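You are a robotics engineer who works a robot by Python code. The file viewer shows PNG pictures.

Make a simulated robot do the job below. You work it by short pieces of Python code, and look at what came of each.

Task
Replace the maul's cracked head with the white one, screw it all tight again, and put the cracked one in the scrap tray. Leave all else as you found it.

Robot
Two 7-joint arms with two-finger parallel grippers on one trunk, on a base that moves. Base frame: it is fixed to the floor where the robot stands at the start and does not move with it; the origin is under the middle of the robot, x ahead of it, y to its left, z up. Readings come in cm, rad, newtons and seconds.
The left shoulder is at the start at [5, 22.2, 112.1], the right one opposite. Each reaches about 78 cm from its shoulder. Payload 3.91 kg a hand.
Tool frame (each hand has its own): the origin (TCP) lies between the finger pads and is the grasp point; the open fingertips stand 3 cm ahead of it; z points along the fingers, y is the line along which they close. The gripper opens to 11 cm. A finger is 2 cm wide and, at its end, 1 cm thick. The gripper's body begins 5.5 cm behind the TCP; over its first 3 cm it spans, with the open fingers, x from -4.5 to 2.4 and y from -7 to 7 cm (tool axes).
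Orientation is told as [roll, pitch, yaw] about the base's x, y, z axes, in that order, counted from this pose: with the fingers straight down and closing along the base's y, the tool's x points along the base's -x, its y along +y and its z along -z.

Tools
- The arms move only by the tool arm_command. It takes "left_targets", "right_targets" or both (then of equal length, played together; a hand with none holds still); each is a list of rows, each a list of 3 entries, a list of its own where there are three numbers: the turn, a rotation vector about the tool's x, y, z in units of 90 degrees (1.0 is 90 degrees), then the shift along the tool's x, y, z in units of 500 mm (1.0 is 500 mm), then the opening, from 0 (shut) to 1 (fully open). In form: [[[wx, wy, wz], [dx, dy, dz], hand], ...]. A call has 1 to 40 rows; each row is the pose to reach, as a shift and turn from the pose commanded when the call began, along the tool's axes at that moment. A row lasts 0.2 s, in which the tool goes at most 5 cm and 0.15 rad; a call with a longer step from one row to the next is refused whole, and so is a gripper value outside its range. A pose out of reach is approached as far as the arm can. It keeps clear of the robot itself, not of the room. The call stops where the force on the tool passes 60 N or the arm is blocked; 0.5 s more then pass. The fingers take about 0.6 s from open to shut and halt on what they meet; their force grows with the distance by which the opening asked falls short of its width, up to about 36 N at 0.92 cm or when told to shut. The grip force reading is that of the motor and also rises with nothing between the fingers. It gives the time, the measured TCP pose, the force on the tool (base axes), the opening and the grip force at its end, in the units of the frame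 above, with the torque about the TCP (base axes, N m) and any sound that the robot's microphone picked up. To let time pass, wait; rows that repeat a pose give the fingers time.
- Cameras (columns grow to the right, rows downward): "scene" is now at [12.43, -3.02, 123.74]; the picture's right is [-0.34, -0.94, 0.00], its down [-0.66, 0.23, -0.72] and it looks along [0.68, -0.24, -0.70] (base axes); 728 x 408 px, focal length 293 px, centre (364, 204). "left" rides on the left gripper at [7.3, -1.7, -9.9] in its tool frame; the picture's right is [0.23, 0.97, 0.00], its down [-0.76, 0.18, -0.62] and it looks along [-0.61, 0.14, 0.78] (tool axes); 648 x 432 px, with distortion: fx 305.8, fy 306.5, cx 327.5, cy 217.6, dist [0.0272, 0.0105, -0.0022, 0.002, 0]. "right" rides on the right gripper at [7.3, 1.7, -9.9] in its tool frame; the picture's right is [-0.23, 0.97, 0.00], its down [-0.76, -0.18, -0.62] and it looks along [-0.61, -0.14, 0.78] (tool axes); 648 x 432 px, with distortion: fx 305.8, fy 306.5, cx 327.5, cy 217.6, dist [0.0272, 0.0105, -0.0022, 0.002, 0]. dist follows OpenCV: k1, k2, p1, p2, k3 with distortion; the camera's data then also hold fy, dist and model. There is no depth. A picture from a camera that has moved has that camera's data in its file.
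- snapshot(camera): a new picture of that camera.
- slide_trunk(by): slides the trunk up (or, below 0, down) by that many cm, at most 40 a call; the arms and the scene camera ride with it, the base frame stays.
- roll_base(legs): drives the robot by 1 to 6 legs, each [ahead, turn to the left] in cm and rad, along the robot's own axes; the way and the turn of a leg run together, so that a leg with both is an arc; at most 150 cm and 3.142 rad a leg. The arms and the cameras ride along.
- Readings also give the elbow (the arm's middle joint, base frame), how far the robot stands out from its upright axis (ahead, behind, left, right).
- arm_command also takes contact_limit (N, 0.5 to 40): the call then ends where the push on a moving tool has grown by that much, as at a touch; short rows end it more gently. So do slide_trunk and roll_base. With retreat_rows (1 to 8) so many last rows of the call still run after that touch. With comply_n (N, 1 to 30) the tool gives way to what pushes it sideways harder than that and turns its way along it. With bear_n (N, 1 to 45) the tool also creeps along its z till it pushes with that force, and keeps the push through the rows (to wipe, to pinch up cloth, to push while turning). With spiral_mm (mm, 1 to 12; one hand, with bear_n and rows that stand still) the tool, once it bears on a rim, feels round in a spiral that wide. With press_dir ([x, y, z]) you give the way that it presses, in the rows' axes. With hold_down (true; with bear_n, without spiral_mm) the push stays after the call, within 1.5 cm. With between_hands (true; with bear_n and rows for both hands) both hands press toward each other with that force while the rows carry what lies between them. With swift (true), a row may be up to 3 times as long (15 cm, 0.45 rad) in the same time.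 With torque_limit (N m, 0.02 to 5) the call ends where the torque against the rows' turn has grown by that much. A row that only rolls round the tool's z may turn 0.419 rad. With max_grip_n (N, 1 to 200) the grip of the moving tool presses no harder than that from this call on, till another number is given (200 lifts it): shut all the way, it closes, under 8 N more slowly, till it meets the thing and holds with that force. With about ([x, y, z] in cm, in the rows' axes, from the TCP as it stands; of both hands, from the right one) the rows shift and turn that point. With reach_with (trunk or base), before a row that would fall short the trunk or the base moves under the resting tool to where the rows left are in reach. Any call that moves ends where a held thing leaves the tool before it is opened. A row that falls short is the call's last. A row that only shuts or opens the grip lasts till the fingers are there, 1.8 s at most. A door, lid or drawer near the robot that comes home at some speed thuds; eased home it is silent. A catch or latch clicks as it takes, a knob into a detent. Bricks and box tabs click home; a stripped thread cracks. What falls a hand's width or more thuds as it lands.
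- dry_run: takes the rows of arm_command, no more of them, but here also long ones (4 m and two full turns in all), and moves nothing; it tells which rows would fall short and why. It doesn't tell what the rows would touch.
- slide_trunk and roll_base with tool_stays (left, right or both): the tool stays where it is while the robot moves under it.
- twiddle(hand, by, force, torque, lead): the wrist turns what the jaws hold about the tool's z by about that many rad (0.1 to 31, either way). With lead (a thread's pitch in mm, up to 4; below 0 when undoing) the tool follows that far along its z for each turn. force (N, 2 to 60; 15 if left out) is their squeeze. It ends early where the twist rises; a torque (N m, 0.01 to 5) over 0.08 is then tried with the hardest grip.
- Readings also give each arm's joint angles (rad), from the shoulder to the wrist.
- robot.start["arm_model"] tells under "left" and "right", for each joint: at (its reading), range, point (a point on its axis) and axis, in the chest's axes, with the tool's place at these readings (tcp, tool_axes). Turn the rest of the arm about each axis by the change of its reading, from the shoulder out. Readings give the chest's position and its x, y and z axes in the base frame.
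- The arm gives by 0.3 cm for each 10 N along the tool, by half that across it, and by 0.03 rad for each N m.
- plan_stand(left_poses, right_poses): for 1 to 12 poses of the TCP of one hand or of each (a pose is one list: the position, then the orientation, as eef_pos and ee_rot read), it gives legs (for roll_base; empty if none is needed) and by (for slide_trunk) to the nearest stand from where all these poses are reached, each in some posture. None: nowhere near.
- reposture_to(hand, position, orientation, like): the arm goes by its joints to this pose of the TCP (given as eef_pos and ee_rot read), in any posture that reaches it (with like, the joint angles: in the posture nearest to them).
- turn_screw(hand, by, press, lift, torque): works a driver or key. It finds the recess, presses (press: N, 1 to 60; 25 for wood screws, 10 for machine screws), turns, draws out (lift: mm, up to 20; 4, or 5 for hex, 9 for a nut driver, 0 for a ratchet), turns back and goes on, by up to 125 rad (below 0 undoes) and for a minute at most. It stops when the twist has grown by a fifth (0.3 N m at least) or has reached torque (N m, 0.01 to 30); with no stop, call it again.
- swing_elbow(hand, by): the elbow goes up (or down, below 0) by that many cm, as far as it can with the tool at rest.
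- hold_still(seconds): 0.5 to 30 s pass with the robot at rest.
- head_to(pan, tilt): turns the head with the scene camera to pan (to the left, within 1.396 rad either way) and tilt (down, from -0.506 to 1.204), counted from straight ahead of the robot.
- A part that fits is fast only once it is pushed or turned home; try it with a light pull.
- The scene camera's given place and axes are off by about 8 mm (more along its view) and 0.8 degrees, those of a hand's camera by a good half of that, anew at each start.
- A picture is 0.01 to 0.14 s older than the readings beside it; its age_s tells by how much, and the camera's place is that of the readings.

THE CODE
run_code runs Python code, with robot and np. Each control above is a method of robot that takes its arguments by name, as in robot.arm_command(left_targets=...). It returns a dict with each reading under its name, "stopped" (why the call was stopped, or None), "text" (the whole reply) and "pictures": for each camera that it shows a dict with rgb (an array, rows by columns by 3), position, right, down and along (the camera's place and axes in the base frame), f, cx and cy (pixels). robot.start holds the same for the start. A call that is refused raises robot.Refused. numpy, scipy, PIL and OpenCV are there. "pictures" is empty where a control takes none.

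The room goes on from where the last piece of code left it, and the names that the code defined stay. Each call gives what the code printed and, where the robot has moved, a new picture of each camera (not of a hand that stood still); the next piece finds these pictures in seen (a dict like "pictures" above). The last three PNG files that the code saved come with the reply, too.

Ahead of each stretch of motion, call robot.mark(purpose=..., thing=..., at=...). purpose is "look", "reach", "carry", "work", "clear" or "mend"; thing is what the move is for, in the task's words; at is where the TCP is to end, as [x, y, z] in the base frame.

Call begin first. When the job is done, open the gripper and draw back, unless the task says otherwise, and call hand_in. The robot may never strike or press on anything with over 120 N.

Request:
begin()

```text
The code runs in /workdir/runs/start0.
clock: 0.0
left_eef_pos: [38.98, 10.37, 118.02]
left_ee_rot: [0.0, 0.0, 0.0]
left_ft_force: [0.1, -1.4, 0.2]
left_ft_torque: [0.03, 0.01, 0.01]
left_width: 11.0
left_finger_force: 0.0
left_joint angles: [2.016, 0.485, -1.314, 1.595, -1.127, 1.997, -1.881]
left_elbow: [29.53, 34.21, 124.28]
right_eef_pos: [42.27, -27.79, 108.96]
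right_ee_rot: [-0.001, 0.0, -0.001]
right_ft_force: [-0.2, -0.1, 0.2]
right_ft_torque: [-0.03, 0.02, 0.04]
right_width: 11.02
right_finger_force: 0.0
right_joint angles: [1.805, 0.977, -1.353, 1.738, -1.36, 1.951, -2.323]
right_elbow: [22.71, -45.74, 116.58]
trunk travel left (down, up): [-36.3, 12.0]
robot x, y, heading: [-0.0, -0.06, 0.001]
stands out: [47.1, 29.3, 41.1, 52.5]
chest position: [0.02, 0.01, 112.1]
chest axes: [[1.0, 0.0, 0.0], [0.0, 1.0, 0.0], [0.0, 0.0, 1.0]]
head pan, tilt: [-0.344, 0.77]
at 0 s; pictures: scene, right, left
```

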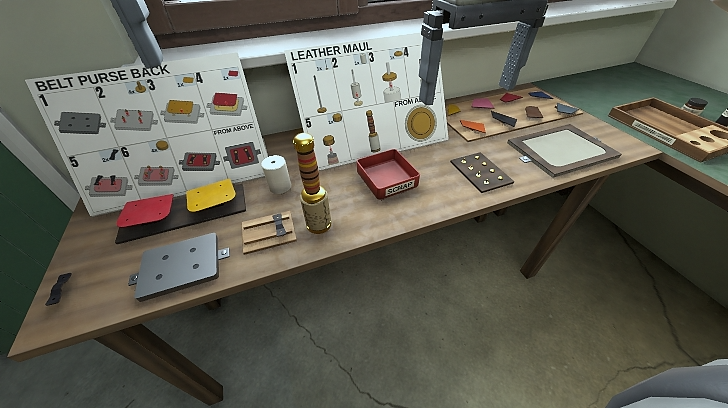

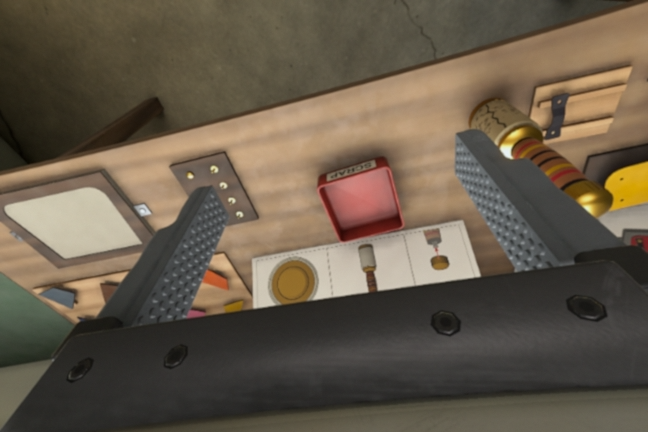

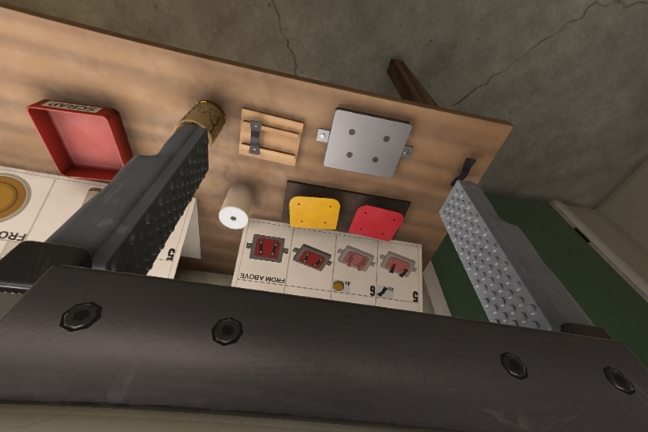

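```python
from PIL import Image
import cv2
P=robot.start['pictures']
print(robot.start.keys())
for k,v in P.items(): print(k,{a:b for a,b in v.items() if a!='rgb'})
def crop(rgb,box,s,name):
    im=Image.fromarray(np.asarray(rgb).astype(np.uint8)).crop(box)
    im=im.resize((int(im.width*s),int(im.height*s)),Image.LANCZOS); im.save(name)
crop(P['scene']['rgb'],(275,25,465,180),6,'a.png')
crop(P['scene']['rgb'],(245,120,365,245),8,'b.png')
crop(P['right']['rgb'],(440,80,640,230),6,'c.png')
print(robot.start['arm_model'])
```

```text
dict_keys(['stopped', 'text', 'clock', 'left_eef_pos', 'left_ee_rot', 'left_ft_force', 'left_ft_torque', 'left_width', 'left_finger_force', 'left_joint angles', 'left_elbow', 'right_eef_pos', 'right_ee_rot', 'right_ft_force', 'right_ft_torque', 'right_width', 'right_finger_force', 'right_joint angles', 'right_elbow', 'trunk travel left (down, up)', 'robot x, y, heading', 'stands out', 'chest position', 'chest axes', 'head pan, tilt', 'pictures', 'arm_model'])
scene {'position': array([ 12.43,  -3.02, 123.74]), 'right': array([-0.3369, -0.9415,  0.    ]), 'down': array([-0.6556,  0.2346, -0.7177]), 'along': array([ 0.6758, -0.2418, -0.6963]), 'f': 293.0, 'cx': 364.0, 'cy': 204.0, 'age_s': 0.052}
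right {'position': array([ 34.87, -26.07, 118.9 ]), 'right': array([2.291e-01, 9.734e-01, 5.000e-04]), 'down': array([ 0.7614, -0.1796,  0.6229]), 'along': array([ 0.6064, -0.1423, -0.7822]), 'f': 305.8, 'cx': 327.5, 'cy': 217.6, 'fy': 306.5, 'dist': array([ 0.0272,  0.0105, -0.0022,  0.002 ,  0.    ]), 'model': 'radial', 'age_s': 0.03}
left {'position': array([ 31.65,   8.69, 127.56]), 'right': array([-2.271e-01,  9.739e-01, -1.000e-04]), 'down': array([0.7615, 0.1777, 0.6234]), 'along': array([ 0.6071,  0.1415, -0.7819]), 'f': 305.8, 'cx': 327.5, 'cy': 217.6, 'fy': 306.5, 'dist': array([ 0.0272,  0.0105, -0.0022,  0.002 ,  0.    ]), 'model': 'radial', 'age_s': 0.022}
{'left': {'at': [2.01551, 0.48555, -1.31493, 1.59523, -1.12766, 1.99648, -1.88199], 'range': [[-1.15192, 2.96706], [-0.40143, 2.56563], [-2.56563, 2.56563], [0.03491, 2.51327], [-2.86234, 2.86234], [-2.00713, 2.00713], [-3.00197, 3.00197]], 'point': [[5.0, 15.78, 0.0], [5.0, 22.22, 0.0], [12.13, 26.39, 3.4], [29.36, 34.4, 12.17], [33.54, 27.31, 16.76], [39.01, 10.33, 24.85], [39.01, 10.33, 19.35]], 'axis': [[0.0, -1.0, 0.0], [-0.4302, 0.0, 0.9027], [-0.7984, -0.4668, -0.3805], [0.5228, -0.2238, -0.8225], [-0.2792, 0.8667, -0.4133], [0.9518, 0.3067, 0.0002], [-0.0003, 0.0003, 1.0]], 'slides': [False, False, False, False, False, False, False], 'tcp': [39.02, 10.33, 5.85], 'tool_axes': [[-1.0, -0.0005, -0.0003], [-0.0005, 1.0, -0.0003], [0.0003, -0.0003, -1.0]]}, 'right': {'at': [1.80519, 0.97721, -1.35263, 1.73817, -1.35979, 1.95058, -2.32356], 'range': [[-1.15192, 2.96706], [-0.40143, 2.56563], [-2.56563, 2.56563], [0.03491, 2.51327], [-2.86234, 2.86234], [-2.00713, 2.00713], [-3.00197, 3.00197]], 'point': [[5.0, -15.78, 0.0], [5.0, -22.22, 0.0], [9.86, -29.62, 1.16], [22.67, -45.8, 4.66], [29.85, -41.02, 8.47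], [42.3, -27.77, 15.74], [42.3, -27.77, 10.24]], 'axis': [[0.0, -1.0, 0.0], [0.2322, 0.0, -0.9727], [0.5441, -0.8289, 0.1299], [-0.4012, -0.1211, 0.908], [0.636, 0.6765, 0.3712], [-0.7286, 0.6849, 0.0001], [0.0003, 0.0005, -1.0]], 'slides': [False, False, False, False, False, False, False], 'tcp': [42.31, -27.76, -3.26], 'tool_axes': [[-1.0, 0.0017, -0.0003], [0.0017, 1.0, 0.0005], [0.0003, 0.0005, -1.0]]}}
at 0 s; pictures: a.png, b.png, c.png
```

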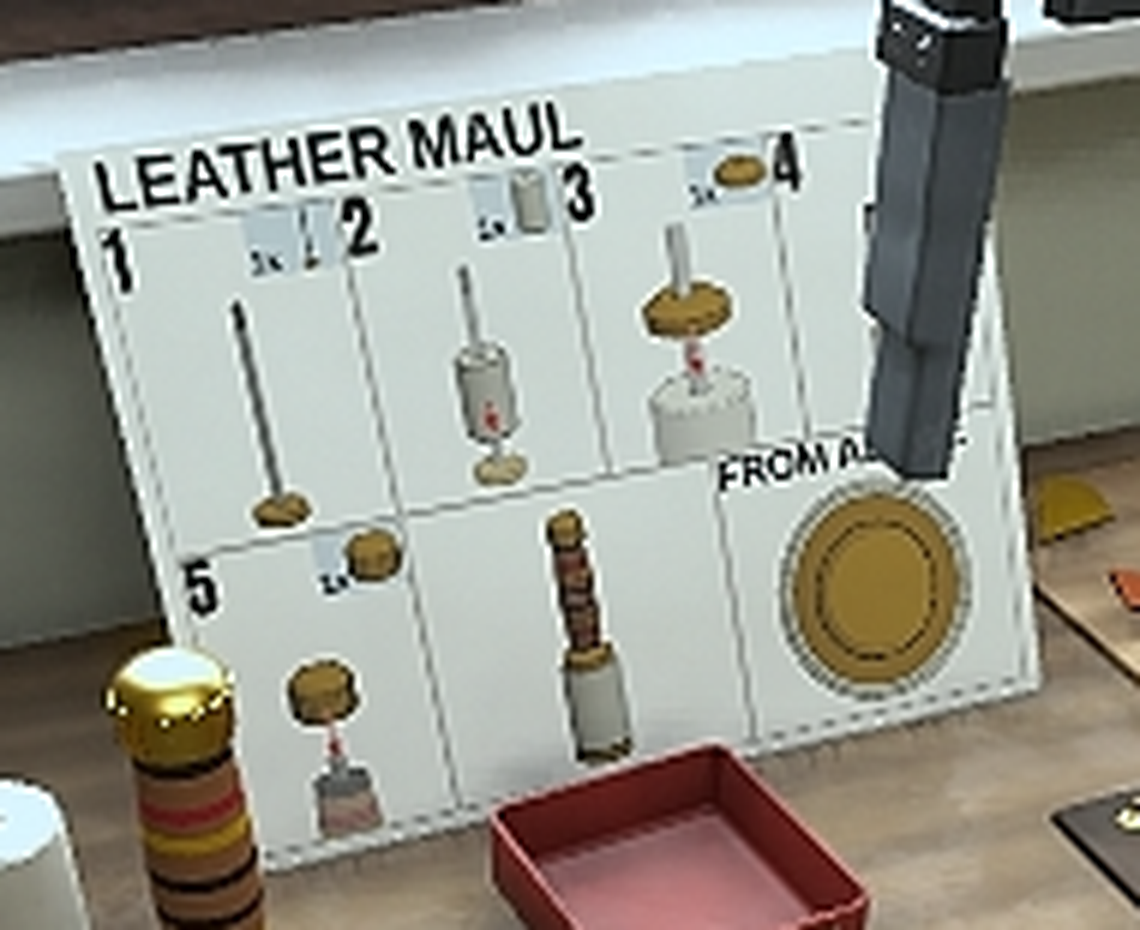

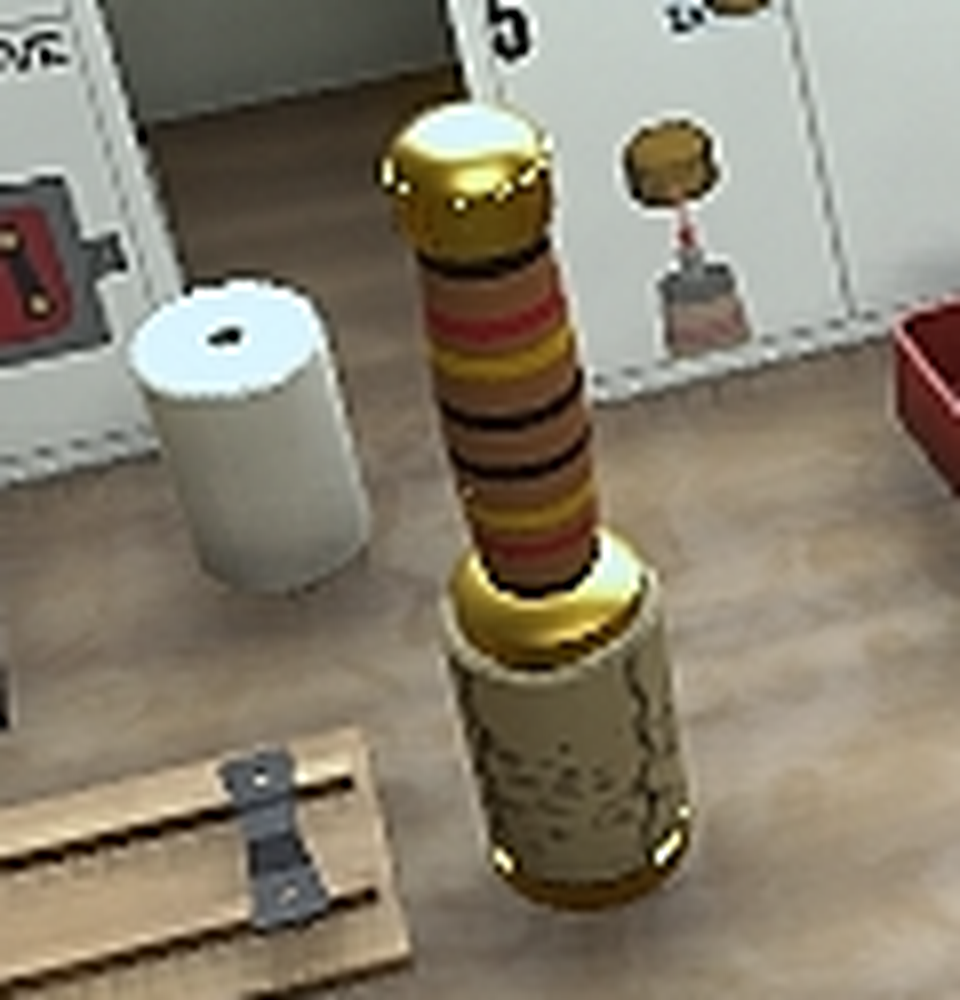

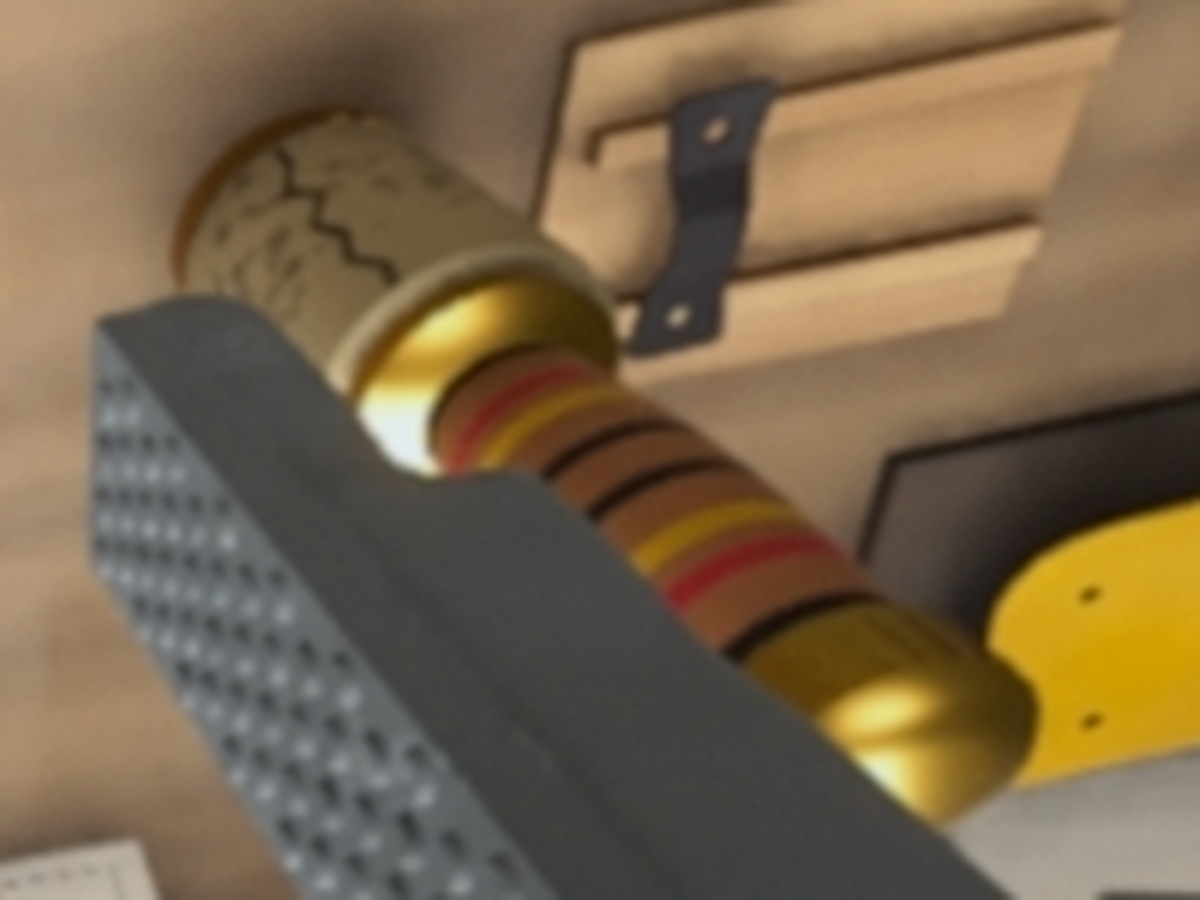

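```python
from scipy.spatial.transform import Rotation as Rot
np.set_printoptions(precision=3,suppress=True)
def ray(p,u,v):
    if 'dist' in p:
        K=np.array([[p['f'],0,p['cx']],[0,p['fy'],p['cy']],[0,0,1]])
        x,y=cv2.undistortPoints(np.array([[[u,v]]],float),K,np.array(p['dist']))[0,0]
    else: x,y=(u-p['cx'])/p['f'],(v-p['cy'])/p['f']
    d=p['along']+x*p['right']+y*p['down']
    return np.array(p['position']),d/np.linalg.norm(d)
def proj(p,X):
    X=np.atleast_2d(X)-p['position']
    c=np.stack([X@p['right'],X@p['down'],X@p['along']],1)
    if 'dist' in p:
        K=np.array([[p['f'],0,p['cx']],[0,p['fy'],p['cy']],[0,0,1]])
        return cv2.projectPoints(c,np.zeros(3),np.zeros(3),K,np.array(p['dist']))[0][:,0]
    return np.stack([p['cx']+p['f']*c[:,0]/c[:,2],p['cy']+p['f']*c[:,1]/c[:,2]],1)
def tri(*obs):
    A=np.zeros((3,3));b=np.zeros(3);R=[ray(*o) for o in obs]
    for o,d in R:
        M=np.eye(3)-np.outer(d,d);A+=M;b+=M@o
    X=np.linalg.solve(A,b)
    return X,[round(float(np.linalg.norm(np.cross(X-o,d))),2) for o,d in R]
def onz(p,u,v,z):
    o,d=ray(p,u,v);return o+d*(z-o[2])/d[2]
crop(P['left']['rgb'],(160,80,340,250),6,'a.png')
crop(P['scene']['rgb'],(110,170,340,310),5,'b.png')
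crop(P['right']['rgb'],(240,140,490,300),5,'c.png')
```

```text
at 0 s; pictures: a.png, b.png, c.png
```

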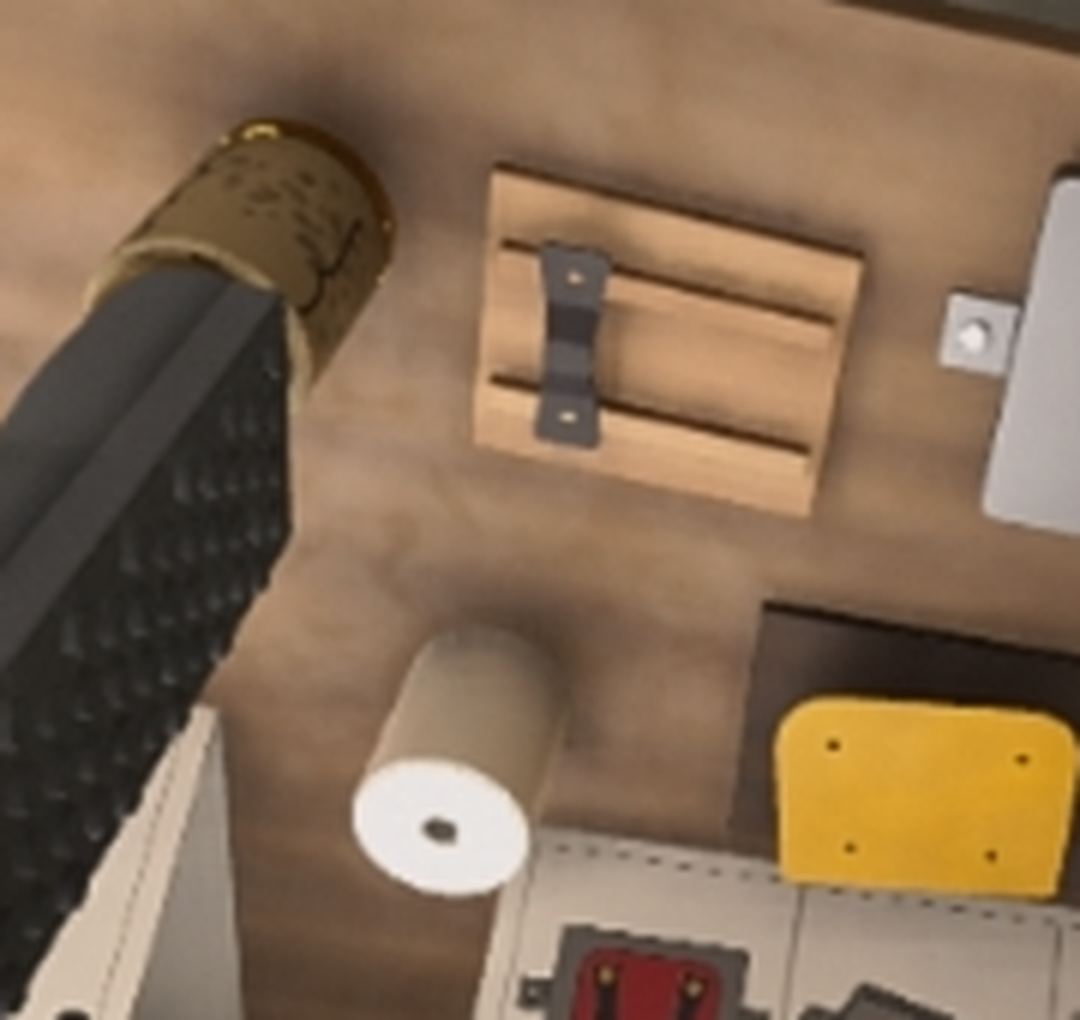

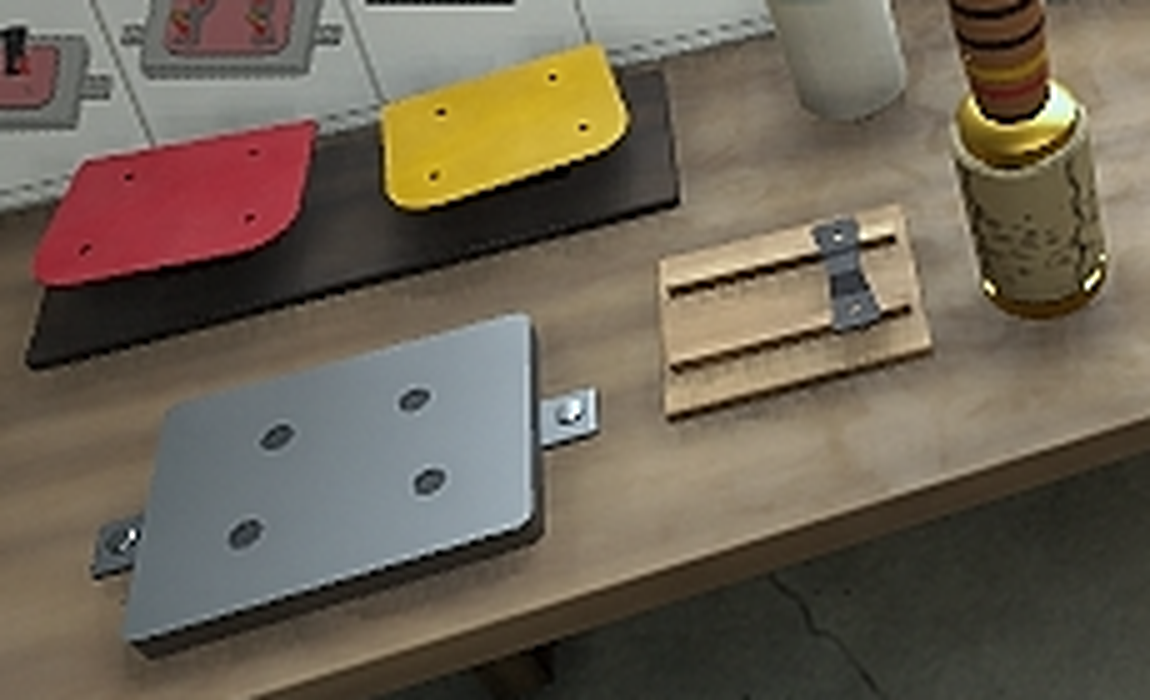

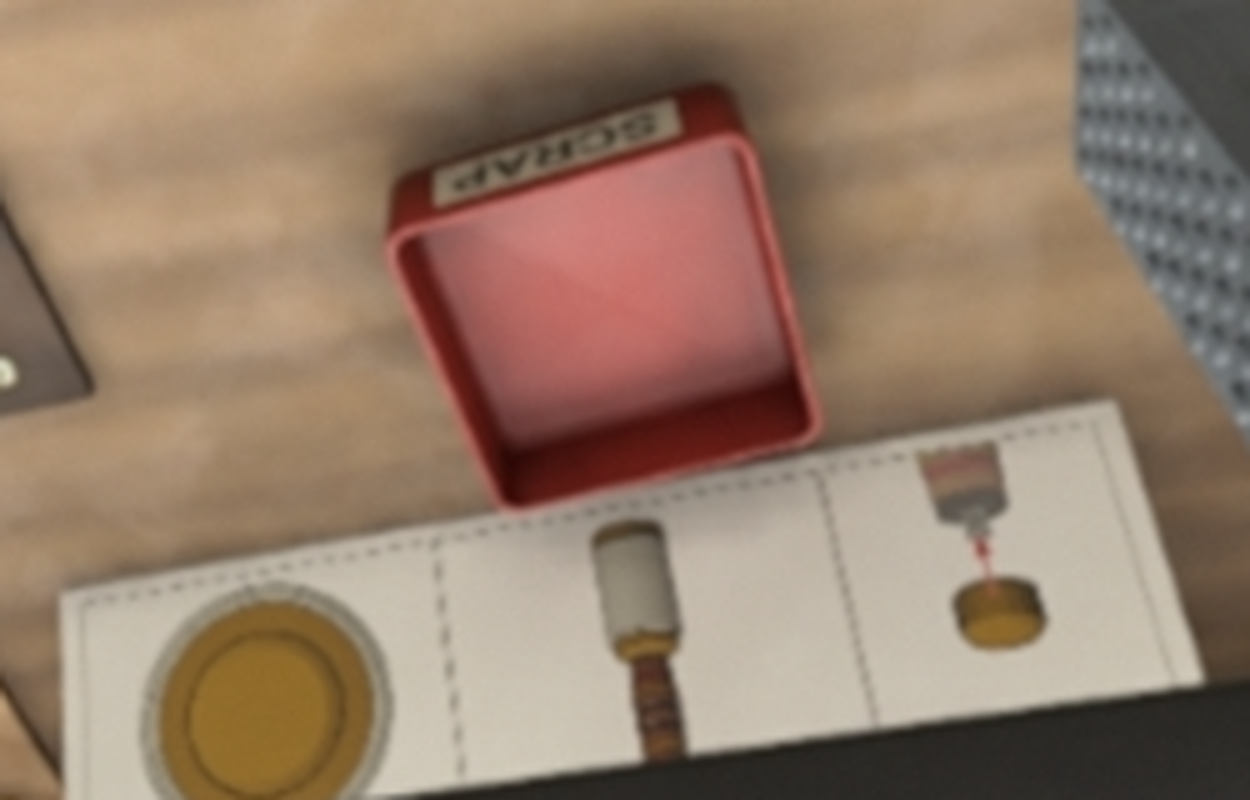

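```python
S,L,R=P['scene'],P['left'],P['right']
def c(x0,y0,s): return lambda u,v:(x0+u/s-0.5,y0+v/s-0.5)
cl=c(160,80,6);cs=c(110,170,5);cs2=c(245,120,8);cr=c(440,80,6);cr2=c(240,140,5);cs3=c(275,25,6)
print('strap hole near',tri((S,*cs(855,309)),(L,*cl(574,276)),(R,*cr(716,129))))
print('strap hole far',tri((S,*cs(838,238)),(L,*cl(568,416)),(R,*cr(679,316))))
print('board corner',tri((S,*cs(932,347)),(L,*cl(496,168)),(R,*cr(575,45))))
print('board corner2',tri((S,*cs(666,414)),(L,*cl(863,261))))
print('white hole',tri((S,*cs2(225,336)),(L,*cl(440,830))))
print('yellow h',tri((S,*cs(583,127)),(L,*cl(833,745)),(R,*cr(1090,594))))
print('pommel',tri((S,*cs2(467,150)),(R,*cr(950,735))))
print('tray near-left rim',tri((S,378,189),(R,*cr2(745,138))))
print('tray far-left rim',tri((S,*cs3(495,812)),(R,*cr2(818,436))))
print('tray far-right rim',tri((S,*cs3(720,745)),(R,*cr2(510,508))))
print('tray near-right rim',tri((S,*cs3(866,897)),(R,*cr2(391,240))))
print('sheet corner',tri((S,*cs3(1042,686)),(R,*cr2(60,592))))
for n,uv in dict(e1=(8,357),e2=(662,154),e3=(340,253)).items(): print(n,onz(S,*uv,74))
```

```text
strap hole near (array([55.11 ,  0.519, 77.021]), [0.86, 1.08, 0.25])
strap hole far (array([59.485,  0.671, 77.02 ]), [0.86, 1.09, 0.25])
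board corner (array([53.007, -2.073, 75.848]), [0.9, 1.1, 0.23])
board corner2 (array([52.303,  8.407, 77.234]), [0.9, 0.9])
white hole (array([69.941, -1.047, 84.223]), [0.96, 0.96])
yellow h (array([68.409, 10.399, 78.876]), [0.84, 1.14, 0.32])
pommel (array([54.898, -7.783, 98.02 ]), [0.25, 0.25])
tray near-left rim (array([ 57.71 , -22.564,  80.626]), [0.03, 0.03])
tray far-left rim (array([ 68.826, -21.452,  81.235]), [0.12, 0.12])
tray far-right rim (array([ 68.907, -31.564,  82.122]), [0.19, 0.19])
tray near-right rim (array([ 58.07 , -32.847,  81.793]), [0.14, 0.14])
sheet corner (array([ 70.297, -48.202,  80.813]), [0.1, 0.1])
e1 [46.925 44.564 74.   ]
e2 [  51.006 -110.453   74.   ]
e3 [ 48.609 -10.664  74.   ]
at 0 s; pictures: none, as the robot has not moved
```

```python
from scipy.spatial.transform import Slerp
from scipy.ndimage import gaussian_filter1d, map_coordinates
from scipy.optimize import least_squares
R0=np.diag([-1.,1,-1]); D=np.radians
def Rt(az,th): return Rot.from_euler('xyz',[0,-D(th),D(az)]).as_matrix()@R0
def rpy(Rm): return Rot.from_matrix(Rm@R0).as_euler('xyz')
ST=dict(robot.start)
def upd(r):
    for k,v in r.items():
        if k not in('pictures',): ST[k]=v
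    return r
def pose(h,s=None):
    s=s or ST
    return np.array(s[h+'_eef_pos'],float),Rot.from_euler('xyz',s[h+'_ee_rot']).as_matrix()@R0
OPEN={'left':1.0,'right':1.0}
def dense(h,wps,v,w,blend,start=None):
    p,Rm=start or pose(h)
    ps=[p];Rs=[Rm];os_=[OPEN[h]];ts=[0]
    for wp in wps:
        q=ps[-1] if wp[0] is None else np.array(wp[0],float); Q=Rs[-1] if wp[1] is None else wp[1]
        o=os_[-1] if wp[2] is None else wp[2]; vv=wp[3] if len(wp)>3 else v
        dt=max(np.linalg.norm(q-ps[-1])/vv,Rot.from_matrix(Rs[-1].T@Q).magnitude()/w,0.3)
        ps.append(q);Rs.append(Q);os_.append(o);ts.append(ts[-1]+dt)
    ts=np.array(ts);T=ts[-1]
    t=np.arange(-blend,T+blend+1e-9,0.02);tc=np.clip(t,0,T)
    X=np.stack([np.interp(tc,ts,np.array(ps)[:,i]) for i in range(3)],1)
    rv=(Rot.from_matrix(Rm).inv()*Slerp(ts,Rot.from_matrix(np.array(Rs)))(tc)).as_rotvec()
    A=np.c_[rv,(X-p)@Rm,np.interp(tc,ts,os_)]
    k=max(1,int(blend/0.02));ker=np.ones(k)/k
    B=np.stack([np.convolve(A[:,i],ker,'valid') for i in range(7)],1)
    B[-1]=A[-1]
    return B,T+blend
def rows_for(left=None,right=None,v=3.5,w=0.12,blend=2.0,hold=0):
    d={h:dense(h,x,v,w,blend) for h,x in(('left',left),('right',right)) if x}
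    n=int(np.ceil(max(T for _,T in d.values())))
    out={}
    for h,(B,T) in d.items():
        idx=np.linspace(0,len(B)-1,n+1)[1:]
        Z=np.stack([np.interp(idx,np.arange(len(B)),B[:,i]) for i in range(7)],1)
        rr=[[list(map(float,z[:3]/(np.pi/2))),list(map(float,z[3:6]/50)),float(np.clip(round(z[6],4),0,1))] for z in Z]
        out[h+'_targets']=rr+[rr[-1]]*hold
    return out
def show(r=None):
    if r is not None: print('stopped:',r['stopped'],'| t',r.get('clock'),'|',[l for l in r['text'].split('\n') if 'sound' in l.lower() or 'heard' in l.lower()])
    for h in('left','right'):
        print(h,ST[h+'_eef_pos'],ST[h+'_ee_rot'],'F',ST[h+'_ft_force'],'T',ST[h+'_ft_torque'],'w',ST[h+'_width'],'g',ST[h+'_finger_force'],'\n   q',ST[h+'_joint angles'],'elbow',ST[h+'_elbow'])
    print('chest',ST['chest position'])
def go(left=None,right=None,v=3.5,w=0.12,blend=2.0,hold=0,dry=False,quiet=False,**kw):
    rr=rows_for(left,right,v,w,blend,hold)
    if dry:
        r=robot.dry_run(**rr);print(len(list(rr.values())[0]),'rows',r['text']);return r
    r=upd(robot.arm_command(**rr,**kw))
    for k,x in rr.items(): OPEN[k.split('_')[0]]=x[-1][2]
    if not quiet: show(r)
    return r
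def tcp_for(g,Rm,ahead=1.5): return np.array(g,float)-ahead*Rm[:,2]
def pp(p,Rm): return [*map(float,p),*map(float,rpy(Rm))]
M=np.array([55,-7.5,0.])
Z=lambda z:np.array([0,0,z],float)
RL=Rt(-40,58)
lp=[pp(tcp_for(M+Z(82.5),RL),RL),pp(tcp_for([70,-1,82],Rt(-30,55)),Rt(-30,55)),pp(tcp_for(M+Z(106),Rt(-40,55)),Rt(-40,55))]
rp=[pp(M+Z(100),Rt(-90,0)),pp(M+Z(109),Rt(-45,0)),pp([53,-38,79.5],Rt(-45,0)),pp(tcp_for(M+Z(83),Rt(30,55)),Rt(30,55)),pp(tcp_for(M+Z(106),Rt(30,55)),Rt(30,55)),pp(tcp_for([63,-27,83],Rt(0,55)),Rt(0,55))]
print(robot.plan_stand(left_poses=lp)['text']);print(robot.plan_stand(right_poses=rp)['text'])
dirn=lambda az:np.array([np.cos(D(az)),np.sin(D(az)),0])
Lpre=tcp_for(M+Z(82.5),RL)-9*dirn(-40)+Z(4)
go(left=[(Lpre,RL,0.8)],right=[(M+Z(107),Rt(-80,0),0.6)],dry=True)
```

```text
legs: [[7.5, 0.0]]
by: -10.0
legs: [[7.5, 0.0]]
by: 0.0
14 rows every row is in reach
at 0 s; pictures: scene
```

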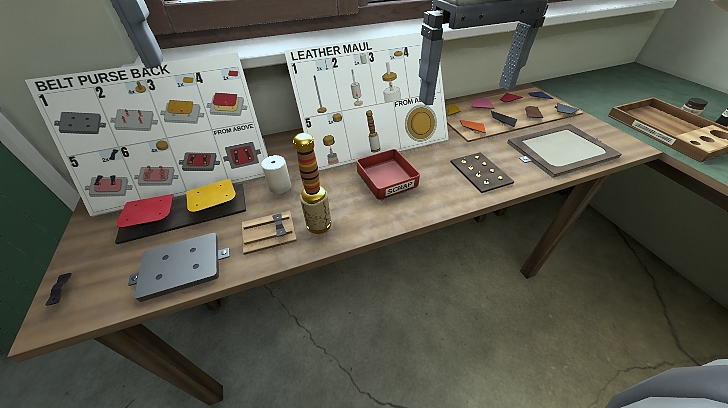

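```python
AM=robot.start['arm_model']
def fk(h,q,chest):
    m=AM[h];Rm=np.eye(3);t=np.zeros(3);pts=[]
    for i in range(7):
        a=np.array(m['axis'][i]);a=a/np.linalg.norm(a);p=np.array(m['point'][i])
        pts.append(Rm@p+t+chest)
        Q=Rot.from_rotvec(a*(q[i]-m['at'][i])).as_matrix()
        t=t+Rm@(p-Q@p);Rm=Rm@Q
    return Rm@np.array(m['tcp'])+t+chest,Rm@np.array(m['tool_axes']).T,np.array(pts)
def ik(h,p,Rm,chest,q0=None):
    m=AM[h];rg=np.array(m['range']);q0=np.array(m['at'] if q0 is None else q0)
    q0=np.clip(q0,rg[:,0]+.02,rg[:,1]-.02)
    def f(q):
        x,Q,_=fk(h,q,chest)
        return np.r_[(x-p),30*Rot.from_matrix(Q.T@Rm).as_rotvec(),0.05*((q-rg.mean(1))/(rg[:,1]-rg[:,0])*2)**3]
    s=least_squares(f,q0,bounds=(rg[:,0],rg[:,1]))
    return s.x,np.linalg.norm(s.fun[:6]),fk(h,s.x,chest)[2]
for ch in([0,0,112.1],[8,0,112.1],[8,0,108],[11,0,110]):
    print(ch)
    for h,ls in(('left',lp),('right',rp)):
        for x in ls:
            q,e,pts=ik(h,np.array(x[:3]),Rot.from_euler('xyz',x[3:]).as_matrix()@R0,np.array(ch,float))
            print(' ',h,np.round(x[:3],1),'err %.2f'%e,np.round(q,2),'elbow',np.round(pts[3]))
```

```text
[0, 0, 112.1]
  left [54.  -6.7 83.3] err 0.00 [ 1.05  0.32 -1.5   1.52 -2.83  0.65 -2.2 ] elbow [30. 30. 98.]
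  left [68.9 -0.4 82.9] err 0.00 [ 1.36  0.09 -1.92  0.78 -2.08  0.25 -2.43] elbow [ 34.  23. 105.]
  left [ 54.1  -6.7 106.9] err 0.00 [ 1.84  0.35 -1.71  1.68 -2.06  0.78 -2.2 ] elbow [ 33.  31. 119.]
  right [ 55.   -7.5 100. ] err 0.00 [ 1.82  0.22 -1.79  1.06 -1.28  1.55 -0.77] elbow [ 34. -27. 119.]
  right [ 55.   -7.5 109. ] err 0.00 [ 1.99  0.15 -1.83  0.9  -1.13  1.69 -1.64] elbow [ 32. -25. 124.]
  right [ 53.  -38.   79.5] err 0.00 [ 1.3   0.84 -1.58  1.08 -1.63  1.3  -2.1 ] elbow [ 26. -43. 106.]
  right [53.9 -8.1 83.9] err 0.00 [ 0.95  0.7  -1.36  1.78 -2.76  0.71 -2.25] elbow [ 25. -40.  99.]
  right [ 53.9  -8.1 106.9] err 0.00 [ 1.78  0.77 -1.63  1.94 -2.09  0.87 -2.25] elbow [ 27. -42. 117.]
  right [ 61.8 -27.   83.9] err 0.00 [ 1.05  0.85 -1.4   1.53 -2.8   0.73 -1.94] elbow [ 24. -43. 102.]
[8, 0, 112.1]
  left [54.  -6.7 83.3] err 1.83 [ 0.56  0.29 -1.02  1.81 -2.86  0.91 -2.69] elbow [29. 29. 88.]
  left [68.9 -0.4 82.9] err 0.00 [ 1.19  0.34 -1.62  1.33 -2.69  0.59 -2.11] elbow [ 40.  30. 101.]
  left [ 54.1  -6.7 106.9] err 0.00 [ 1.84  0.4  -1.65  1.99 -2.2   0.96 -1.95] elbow [ 40.  32. 120.]
  right [ 55.   -7.5 100. ] err 0.00 [ 1.9   0.4  -1.8   1.53 -1.26  1.49 -0.49] elbow [ 40. -32. 121.]
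  right [ 55.   -7.5 109. ] err 0.00 [ 2.1   0.35 -1.82  1.41 -1.08  1.6  -1.36] elbow [ 38. -31. 126.]
  right [ 53.  -38.   79.5] err 0.00 [ 1.21  1.11 -1.53  1.53 -1.72  1.29 -1.92] elbow [ 27. -48. 107.]
  right [53.9 -8.1 83.9] err 0.00 [ 0.31  0.57 -0.73  2.08 -2.86  0.97 -2.69] elbow [ 22. -37.  88.]
  right [ 53.9  -8.1 106.9] err 0.00 [ 1.75  0.88 -1.55  2.26 -2.18  1.05 -2.07] elbow [ 33. -44. 116.]
  right [ 61.8 -27.   83.9] err 0.82 [ 0.38  0.82 -0.6   1.87 -2.86  0.94 -2.35] elbow [ 22. -43.  93.]
[8, 0, 108]
  left [54.  -6.7 83.3] err 0.73 [ 0.95  0.4  -1.39  1.9  -2.86  0.95 -2.22] elbow [36. 32. 92.]
  left [68.9 -0.4 82.9] err 0.00 [ 1.32  0.37 -1.67  1.41 -2.6   0.63 -2.09] elbow [ 41.  31. 101.]
  left [ 54.1  -6.7 106.9] err 0.00 [ 1.94  0.4  -1.62  1.95 -2.05  0.97 -2.02] elbow [ 39.  32. 118.]
  right [ 55.   -7.5 100. ] err 0.00 [ 2.    0.38 -1.81  1.49 -1.17  1.53 -0.52] elbow [ 39. -32. 119.]
  right [ 55.   -7.5 109. ] err 0.00 [ 2.18  0.32 -1.83  1.32 -1.    1.67 -1.41] elbow [ 37. -30. 124.]
  right [ 53.  -38.   79.5] err 0.00 [ 1.32  1.14 -1.55  1.58 -1.68  1.37 -1.91] elbow [ 27. -48. 105.]
  right [53.9 -8.1 83.9] err 0.00 [ 0.87  0.82 -1.29  2.16 -2.83  0.95 -2.17] elbow [ 30. -43.  95.]
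  right [ 53.9  -8.1 106.9] err 0.00 [ 1.87  0.86 -1.52  2.21 -2.03  1.07 -2.12] elbow [ 33. -44. 114.]
  right [ 61.8 -27.   83.9] err 0.00 [ 0.92  1.07 -1.24  1.96 -2.83  0.93 -1.93] elbow [ 26. -47.  99.]
[11, 0, 110]
  left [54.  -6.7 83.3] err 2.36 [ 0.85  0.41 -1.34  1.95 -2.86  0.98 -2.29] elbow [37. 32. 92.]
  left [68.9 -0.4 82.9] err 0.00 [ 1.2   0.41 -1.6   1.52 -2.73  0.71 -2.05] elbow [ 42.  32. 100.]
  left [ 54.1  -6.7 106.9] err 0.00 [ 1.91  0.41 -1.62  2.08 -2.15  1.03 -1.89] elbow [ 43.  32. 119.]
  right [ 55.   -7.5 100. ] err 0.00 [ 1.97  0.44 -1.8   1.65 -1.21  1.5  -0.41] elbow [ 42. -33. 120.]
  right [ 55.   -7.5 109. ] err 0.00 [ 2.17  0.39 -1.81  1.51 -1.02  1.62 -1.29] elbow [ 40. -32. 126.]
  right [ 53.  -38.   79.5] err 0.00 [ 1.21  1.21 -1.49  1.69 -1.73  1.33 -1.86] elbow [ 28. -49. 106.]
  right [53.9 -8.1 83.9] err 0.26 [ 0.11  0.41 -0.51  2.22 -2.86  1.13 -2.92] elbow [ 21. -33.  83.]
  right [ 53.9  -8.1 106.9] err 0.00 [ 1.82  0.9  -1.51  2.34 -2.11  1.11 -2.03] elbow [ 35. -44. 115.]
  right [ 61.8 -27.   83.9] err 0.67 [ 0.28  0.86 -0.49  2.03 -2.86  1.02 -2.35] elbow [ 23. -44.  91.]
at 0 s; pictures: none, as the robot has not moved
```

```python
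for ch in([0,0,104],[4,0,103],[7.5,0,102],[6,0,99]):
    print(ch)
    for h,ls in(('left',lp),('right',rp)):
        for x in ls:
            q,e,pts=ik(h,np.array(x[:3]),Rot.from_euler('xyz',x[3:]).as_matrix()@R0,np.array(ch,float))
            print(' ',h,np.round(x[:3],1),'err %.2f'%e,np.round(q,2),'elbow',np.round(pts[3]))
print(robot.plan_stand(left_poses=lp+lp,right_poses=rp)['text'])
```

```text
[0, 0, 104]
  left [54.  -6.7 83.3] err 0.00 [ 1.33  0.36 -1.62  1.66 -2.64  0.73 -2.09] elbow [33. 31. 97.]
  left [68.9 -0.4 82.9] err 0.00 [ 1.52  0.18 -1.88  0.98 -2.02  0.4  -2.44] elbow [ 35.  26. 102.]
  left [ 54.1  -6.7 106.9] err 0.00 [ 1.95  0.33 -1.61  1.59 -1.82  0.87 -2.37] elbow [ 32.  30. 115.]
  right [ 55.   -7.5 100. ] err 0.00 [ 1.98  0.16 -1.83  0.92 -1.14  1.67 -0.84] elbow [ 32. -25. 115.]
  right [ 55.   -7.5 109. ] err 0.00 [ 2.09  0.01 -1.83  0.56 -1.08  1.88 -1.79] elbow [ 31. -20. 118.]
  right [ 53.  -38.   79.5] err 0.00 [ 1.5   0.9  -1.65  1.18 -1.56  1.43 -2.07] elbow [ 25. -44. 102.]
  right [53.9 -8.1 83.9] err 0.00 [ 1.28  0.76 -1.53  1.91 -2.57  0.79 -2.17] elbow [ 27. -41.  98.]
  right [ 53.9  -8.1 106.9] err 0.00 [ 1.92  0.74 -1.55  1.85 -1.85  0.98 -2.39] elbow [ 27. -41. 112.]
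  right [ 61.8 -27.   83.9] err 0.00 [ 1.34  0.93 -1.55  1.66 -2.59  0.82 -1.98] elbow [ 24. -45. 100.]
[4, 0, 103]
  left [54.  -6.7 83.3] err 0.00 [ 1.32  0.4  -1.61  1.83 -2.7   0.86 -2.02] elbow [36. 32. 96.]
  left [68.9 -0.4 82.9] err 0.00 [ 1.51  0.3  -1.8   1.26 -2.3   0.54 -2.2 ] elbow [ 38.  29. 101.]
  left [ 54.1  -6.7 106.9] err 0.00 [ 1.99  0.37 -1.57  1.74 -1.85  0.94 -2.25] elbow [ 35.  31. 115.]
  right [ 55.   -7.5 100. ] err 0.00 [ 2.06  0.27 -1.84  1.18 -1.09  1.64 -0.7 ] elbow [ 35. -28. 116.]
  right [ 55.   -7.5 109. ] err 0.00 [ 2.2   0.15 -1.87  0.91 -0.96  1.81 -1.62] elbow [ 33. -25. 120.]
  right [ 53.  -38.   79.5] err 0.00 [ 1.52  1.04 -1.64  1.42 -1.58  1.45 -1.97] elbow [ 26. -47. 102.]
  right [53.9 -8.1 83.9] err 0.00 [ 1.23  0.82 -1.47  2.08 -2.62  0.9  -2.13] elbow [ 30. -43.  96.]
  right [ 53.9  -8.1 106.9] err 0.00 [ 1.95  0.79 -1.5   1.99 -1.85  1.06 -2.3 ] elbow [ 30. -42. 111.]
  right [ 61.8 -27.   83.9] err 0.00 [ 1.28  1.03 -1.47  1.85 -2.63  0.91 -1.96] elbow [ 25. -47.  98.]
[7.5, 0, 102]
  left [54.  -6.7 83.3] err 0.00 [ 1.33  0.42 -1.62  1.97 -2.74  0.96 -1.94] elbow [40. 32. 95.]
  left [68.9 -0.4 82.9] err 0.00 [ 1.5   0.38 -1.74  1.47 -2.43  0.66 -2.1 ] elbow [ 41.  32. 100.]
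  left [ 54.1  -6.7 106.9] err 0.00 [ 2.03  0.39 -1.54  1.85 -1.86  1.01 -2.16] elbow [ 38.  32. 115.]
  right [ 55.   -7.5 100. ] err 0.00 [ 2.12  0.33 -1.83  1.36 -1.05  1.62 -0.6 ] elbow [ 37. -30. 117.]
  right [ 55.   -7.5 109. ] err 0.00 [ 2.28  0.23 -1.86  1.11 -0.91  1.79 -1.51] elbow [ 35. -27. 121.]
  right [ 53.  -38.   79.5] err 0.00 [ 1.52  1.16 -1.62  1.6  -1.59  1.48 -1.91] elbow [ 26. -49. 101.]
  right [53.9 -8.1 83.9] err 0.00 [ 1.2   0.86 -1.44  2.22 -2.65  0.99 -2.08] elbow [ 32. -44.  95.]
  right [ 53.9  -8.1 106.9] err 0.00 [ 1.98  0.82 -1.45  2.1  -1.83  1.13 -2.23] elbow [ 32. -43. 111.]
  right [ 61.8 -27.   83.9] err 0.00 [ 1.22  1.11 -1.41  2.01 -2.64  0.98 -1.94] elbow [ 27. -48.  97.]
[6, 0, 99]
  left [54.  -6.7 83.3] err 0.00 [ 1.45  0.41 -1.64  1.95 -2.63  0.93 -1.95] elbow [39. 32. 96.]
  left [68.9 -0.4 82.9] err 0.00 [ 1.59  0.36 -1.78  1.41 -2.28  0.63 -2.16] elbow [40. 31. 99.]
  left [ 54.1  -6.7 106.9] err 0.00 [ 2.05  0.37 -1.5   1.73 -1.77  1.03 -2.27] elbow [ 36.  31. 112.]
  right [ 55.   -7.5 100. ] err 0.00 [ 2.16  0.27 -1.85  1.2  -1.01  1.68 -0.69] elbow [ 36. -28. 115.]
  right [ 55.   -7.5 109. ] err 0.00 [ 2.29  0.14 -1.89  0.88 -0.89  1.88 -1.62] elbow [ 34. -24. 118.]
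  right [ 53.  -38.   79.5] err 0.00 [ 1.63  1.11 -1.67  1.54 -1.54  1.53 -1.93] elbow [ 26. -48. 100.]
  right [53.9 -8.1 83.9] err 0.00 [ 1.37  0.86 -1.51  2.19 -2.53  0.97 -2.08] elbow [ 32. -43.  95.]
  right [ 53.9  -8.1 106.9] err 0.00 [ 2.02  0.78 -1.43  1.98 -1.75  1.15 -2.32] elbow [ 31. -42. 109.]
  right [ 61.8 -27.   83.9] err 0.00 [ 1.38  1.09 -1.49  1.97 -2.53  0.99 -1.98] elbow [ 26. -48.  96.]
legs: [[15.0, 0.0]]
by: 0.0
at 0 s; pictures: scene
```

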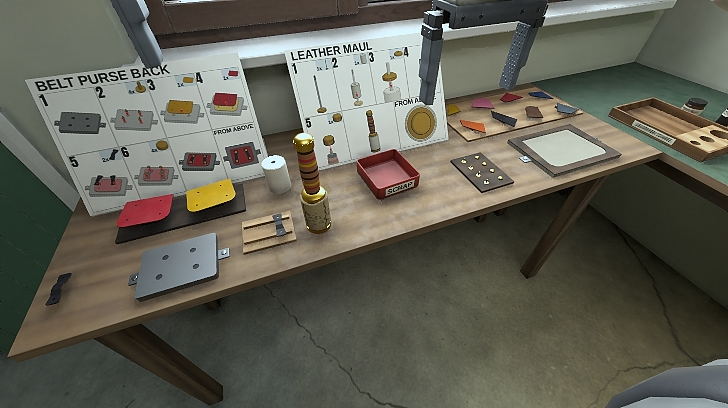

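```python
VIEWS={}
def keep(name,pics):
    for k,v in pics.items():
        v=dict(v);v['cam']=k
        v['st']={a:ST[a] for a in ST if a.endswith('eef_pos') or a.endswith('ee_rot') or a.endswith('width') or a.startswith('chest')}
        VIEWS[name+'_'+k[0]]=v
def snap(name,cams=('scene','left','right'),n=3):
    for cam in cams:
        acc=[]
        for i in range(n):
            r=robot.snapshot(camera=cam);acc.append(r['pictures'][cam]['rgb'].astype(float))
        upd({k:v for k,v in r.items() if k not in('text','stopped')})
        p=dict(r['pictures'][cam]);p['rgb']=np.mean(acc,0)
        keep(name,{cam:p})
keep('v0',P)
robot.mark(purpose='reach',thing='maul',at=[49.8,-27.8,100])
r=upd(robot.roll_base(legs=[[7.5,0]]));print(r['text'])
snap('v1')
r=upd(robot.slide_trunk(by=-9));print(r['text'])
snap('v2')
```

```text
clock: 1.3
left_eef_pos: [46.49, 10.37, 117.87]
left_ee_rot: [0.0, 0.0, 0.0]
left_ft_force: [0.0, -0.5, -0.1]
left_ft_torque: [0.03, 0.01, 0.0]
left_width: 11.0
left_finger_force: 0.0
left_joint angles: [2.016, 0.485, -1.314, 1.595, -1.127, 1.997, -1.881]
left_elbow: [36.62, 34.48, 124.28]
right_eef_pos: [49.9, -27.73, 108.79]
right_ee_rot: [-0.001, 0.0, -0.001]
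right_ft_force: [-0.1, 0.2, 0.5]
right_ft_torque: [-0.02, 0.01, 0.0]
right_width: 11.02
right_finger_force: 0.1
right_joint angles: [1.805, 0.977, -1.353, 1.738, -1.36, 1.951, -2.323]
right_elbow: [30.27, -45.9, 116.62]
trunk travel left (down, up): [-36.3, 12.0]
robot x, y, heading: [7.38, -0.26, 0.004]
stands out: [47.2, 29.3, 41.1, 52.5]
chest position: [7.59, 0.03, 112.08]
chest axes: [[1.0, 0.0, -0.0006], [0.0, 1.0, 0.0], [0.0006, 0.0, 1.0]]
head pan, tilt: [-0.344, 0.77]
clock: 3.0
left_eef_pos: [46.52, 10.29, 109.02]
left_ee_rot: [0.0, -0.002, 0.0]
left_ft_force: [0.4, 0.3, 0.4]
left_ft_torque: [0.01, -0.01, -0.01]
left_width: 11.0
left_finger_force: 0.1
left_joint angles: [2.016, 0.485, -1.314, 1.595, -1.127, 1.997, -1.881]
left_elbow: [36.98, 34.7, 115.19]
right_eef_pos: [49.82, -27.72, 99.82]
right_ee_rot: [-0.001, 0.0, -0.001]
right_ft_force: [0.8, 0.2, 0.7]
right_ft_torque: [-0.04, 0.04, 0.0]
right_width: 11.02
right_finger_force: 0.1
right_joint angles: [1.81, 0.977, -1.356, 1.738, -1.358, 1.95, -2.323]
right_elbow: [30.57, -45.93, 107.49]
trunk travel left (down, up): [-27.3, 21.0]
robot x, y, heading: [7.42, -0.26, 0.004]
stands out: [47.1, 29.3, 41.1, 52.5]
chest position: [7.57, 0.02, 103.14]
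chest axes: [[1.0, 0.0, 0.0001], [0.0, 1.0, 0.0], [-0.0001, 0.0, 1.0]]
head pan, tilt: [-0.344, 0.77]
at 3 s; pictures: scene, right, left
```

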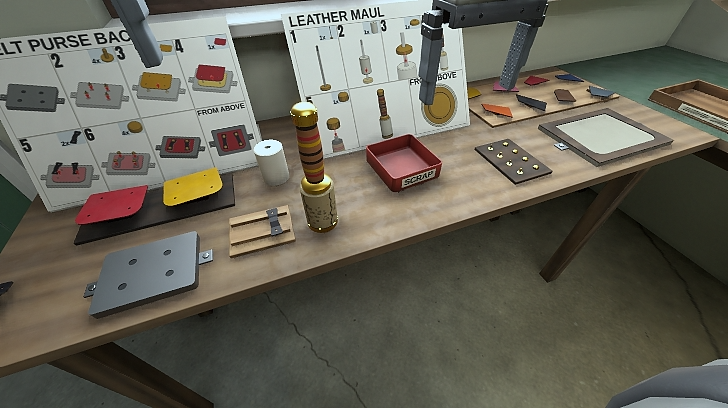

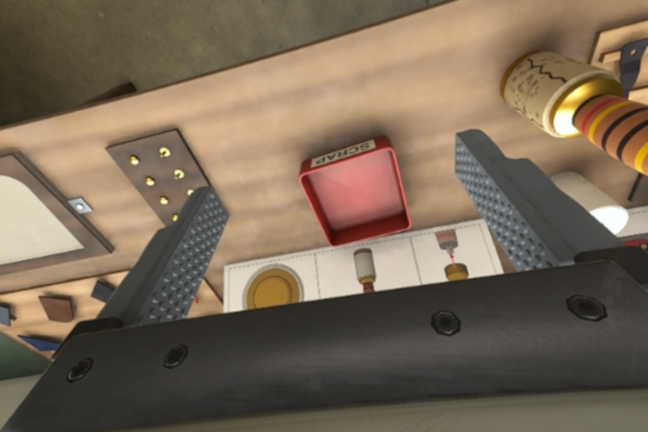

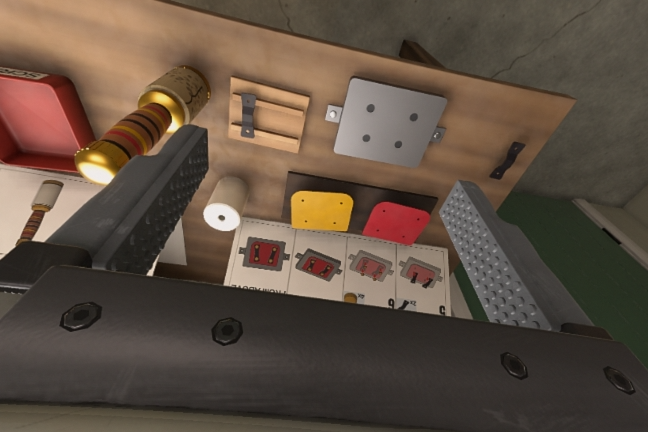

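```python
V=VIEWS
print(tri((V['v2_s'],303,108),(V['v2_l'],96,170),(V['v0_s'],303,137.5)))
RL=Rt(-40,58)
Lpre=tcp_for(M+Z(82.5),RL)-9*dirn(-40)+Z(4)
lw=[(Lpre,RL,0.8)];rw=[([51,-23,107.5],Rt(-25,0),0.9),(M+Z(107.5),Rt(-80,0),0.6)]
r=go(left=lw,right=rw,dry=True)
if 'every row' in r['text']:
    robot.mark(purpose='reach',thing="maul's pommel and head",at=list(M+Z(107.5)))
    go(left=lw,right=rw)
    snap('v3')
    crop(V['v3_s']['rgb'],(280,0,480,170),6,'a.png')
```

```text
(array([56.34 , -7.485, 97.057]), [0.31, 0.91, 0.6])
14 rows every row is in reach
stopped: None | t 6.2 | []
left [47.09, -0.87, 87.38] [-0.003, -1.015, -0.697] F [-0.2, -0.1, 0.6] T [0.01, 0.03, -0.01] w 8.94 g 0.1 
   q [1.546, 0.616, -1.794, 2.351, -2.768, 1.049, -1.719] elbow [37.88, 37.58, 102.26]
right [54.98, -7.55, 107.52] [-0.002, 0.003, -1.4] F [0.5, -1.0, 0.8] T [-0.01, -0.02, -0.01] w 6.64 g 0.2 
   q [2.215, 0.278, -1.813, 1.197, -0.977, 1.754, -0.845] elbow [36.28, -28.32, 120.34]
chest [7.57, 0.02, 103.15]
at 6 s; pictures: scene, right, left, a.png
```

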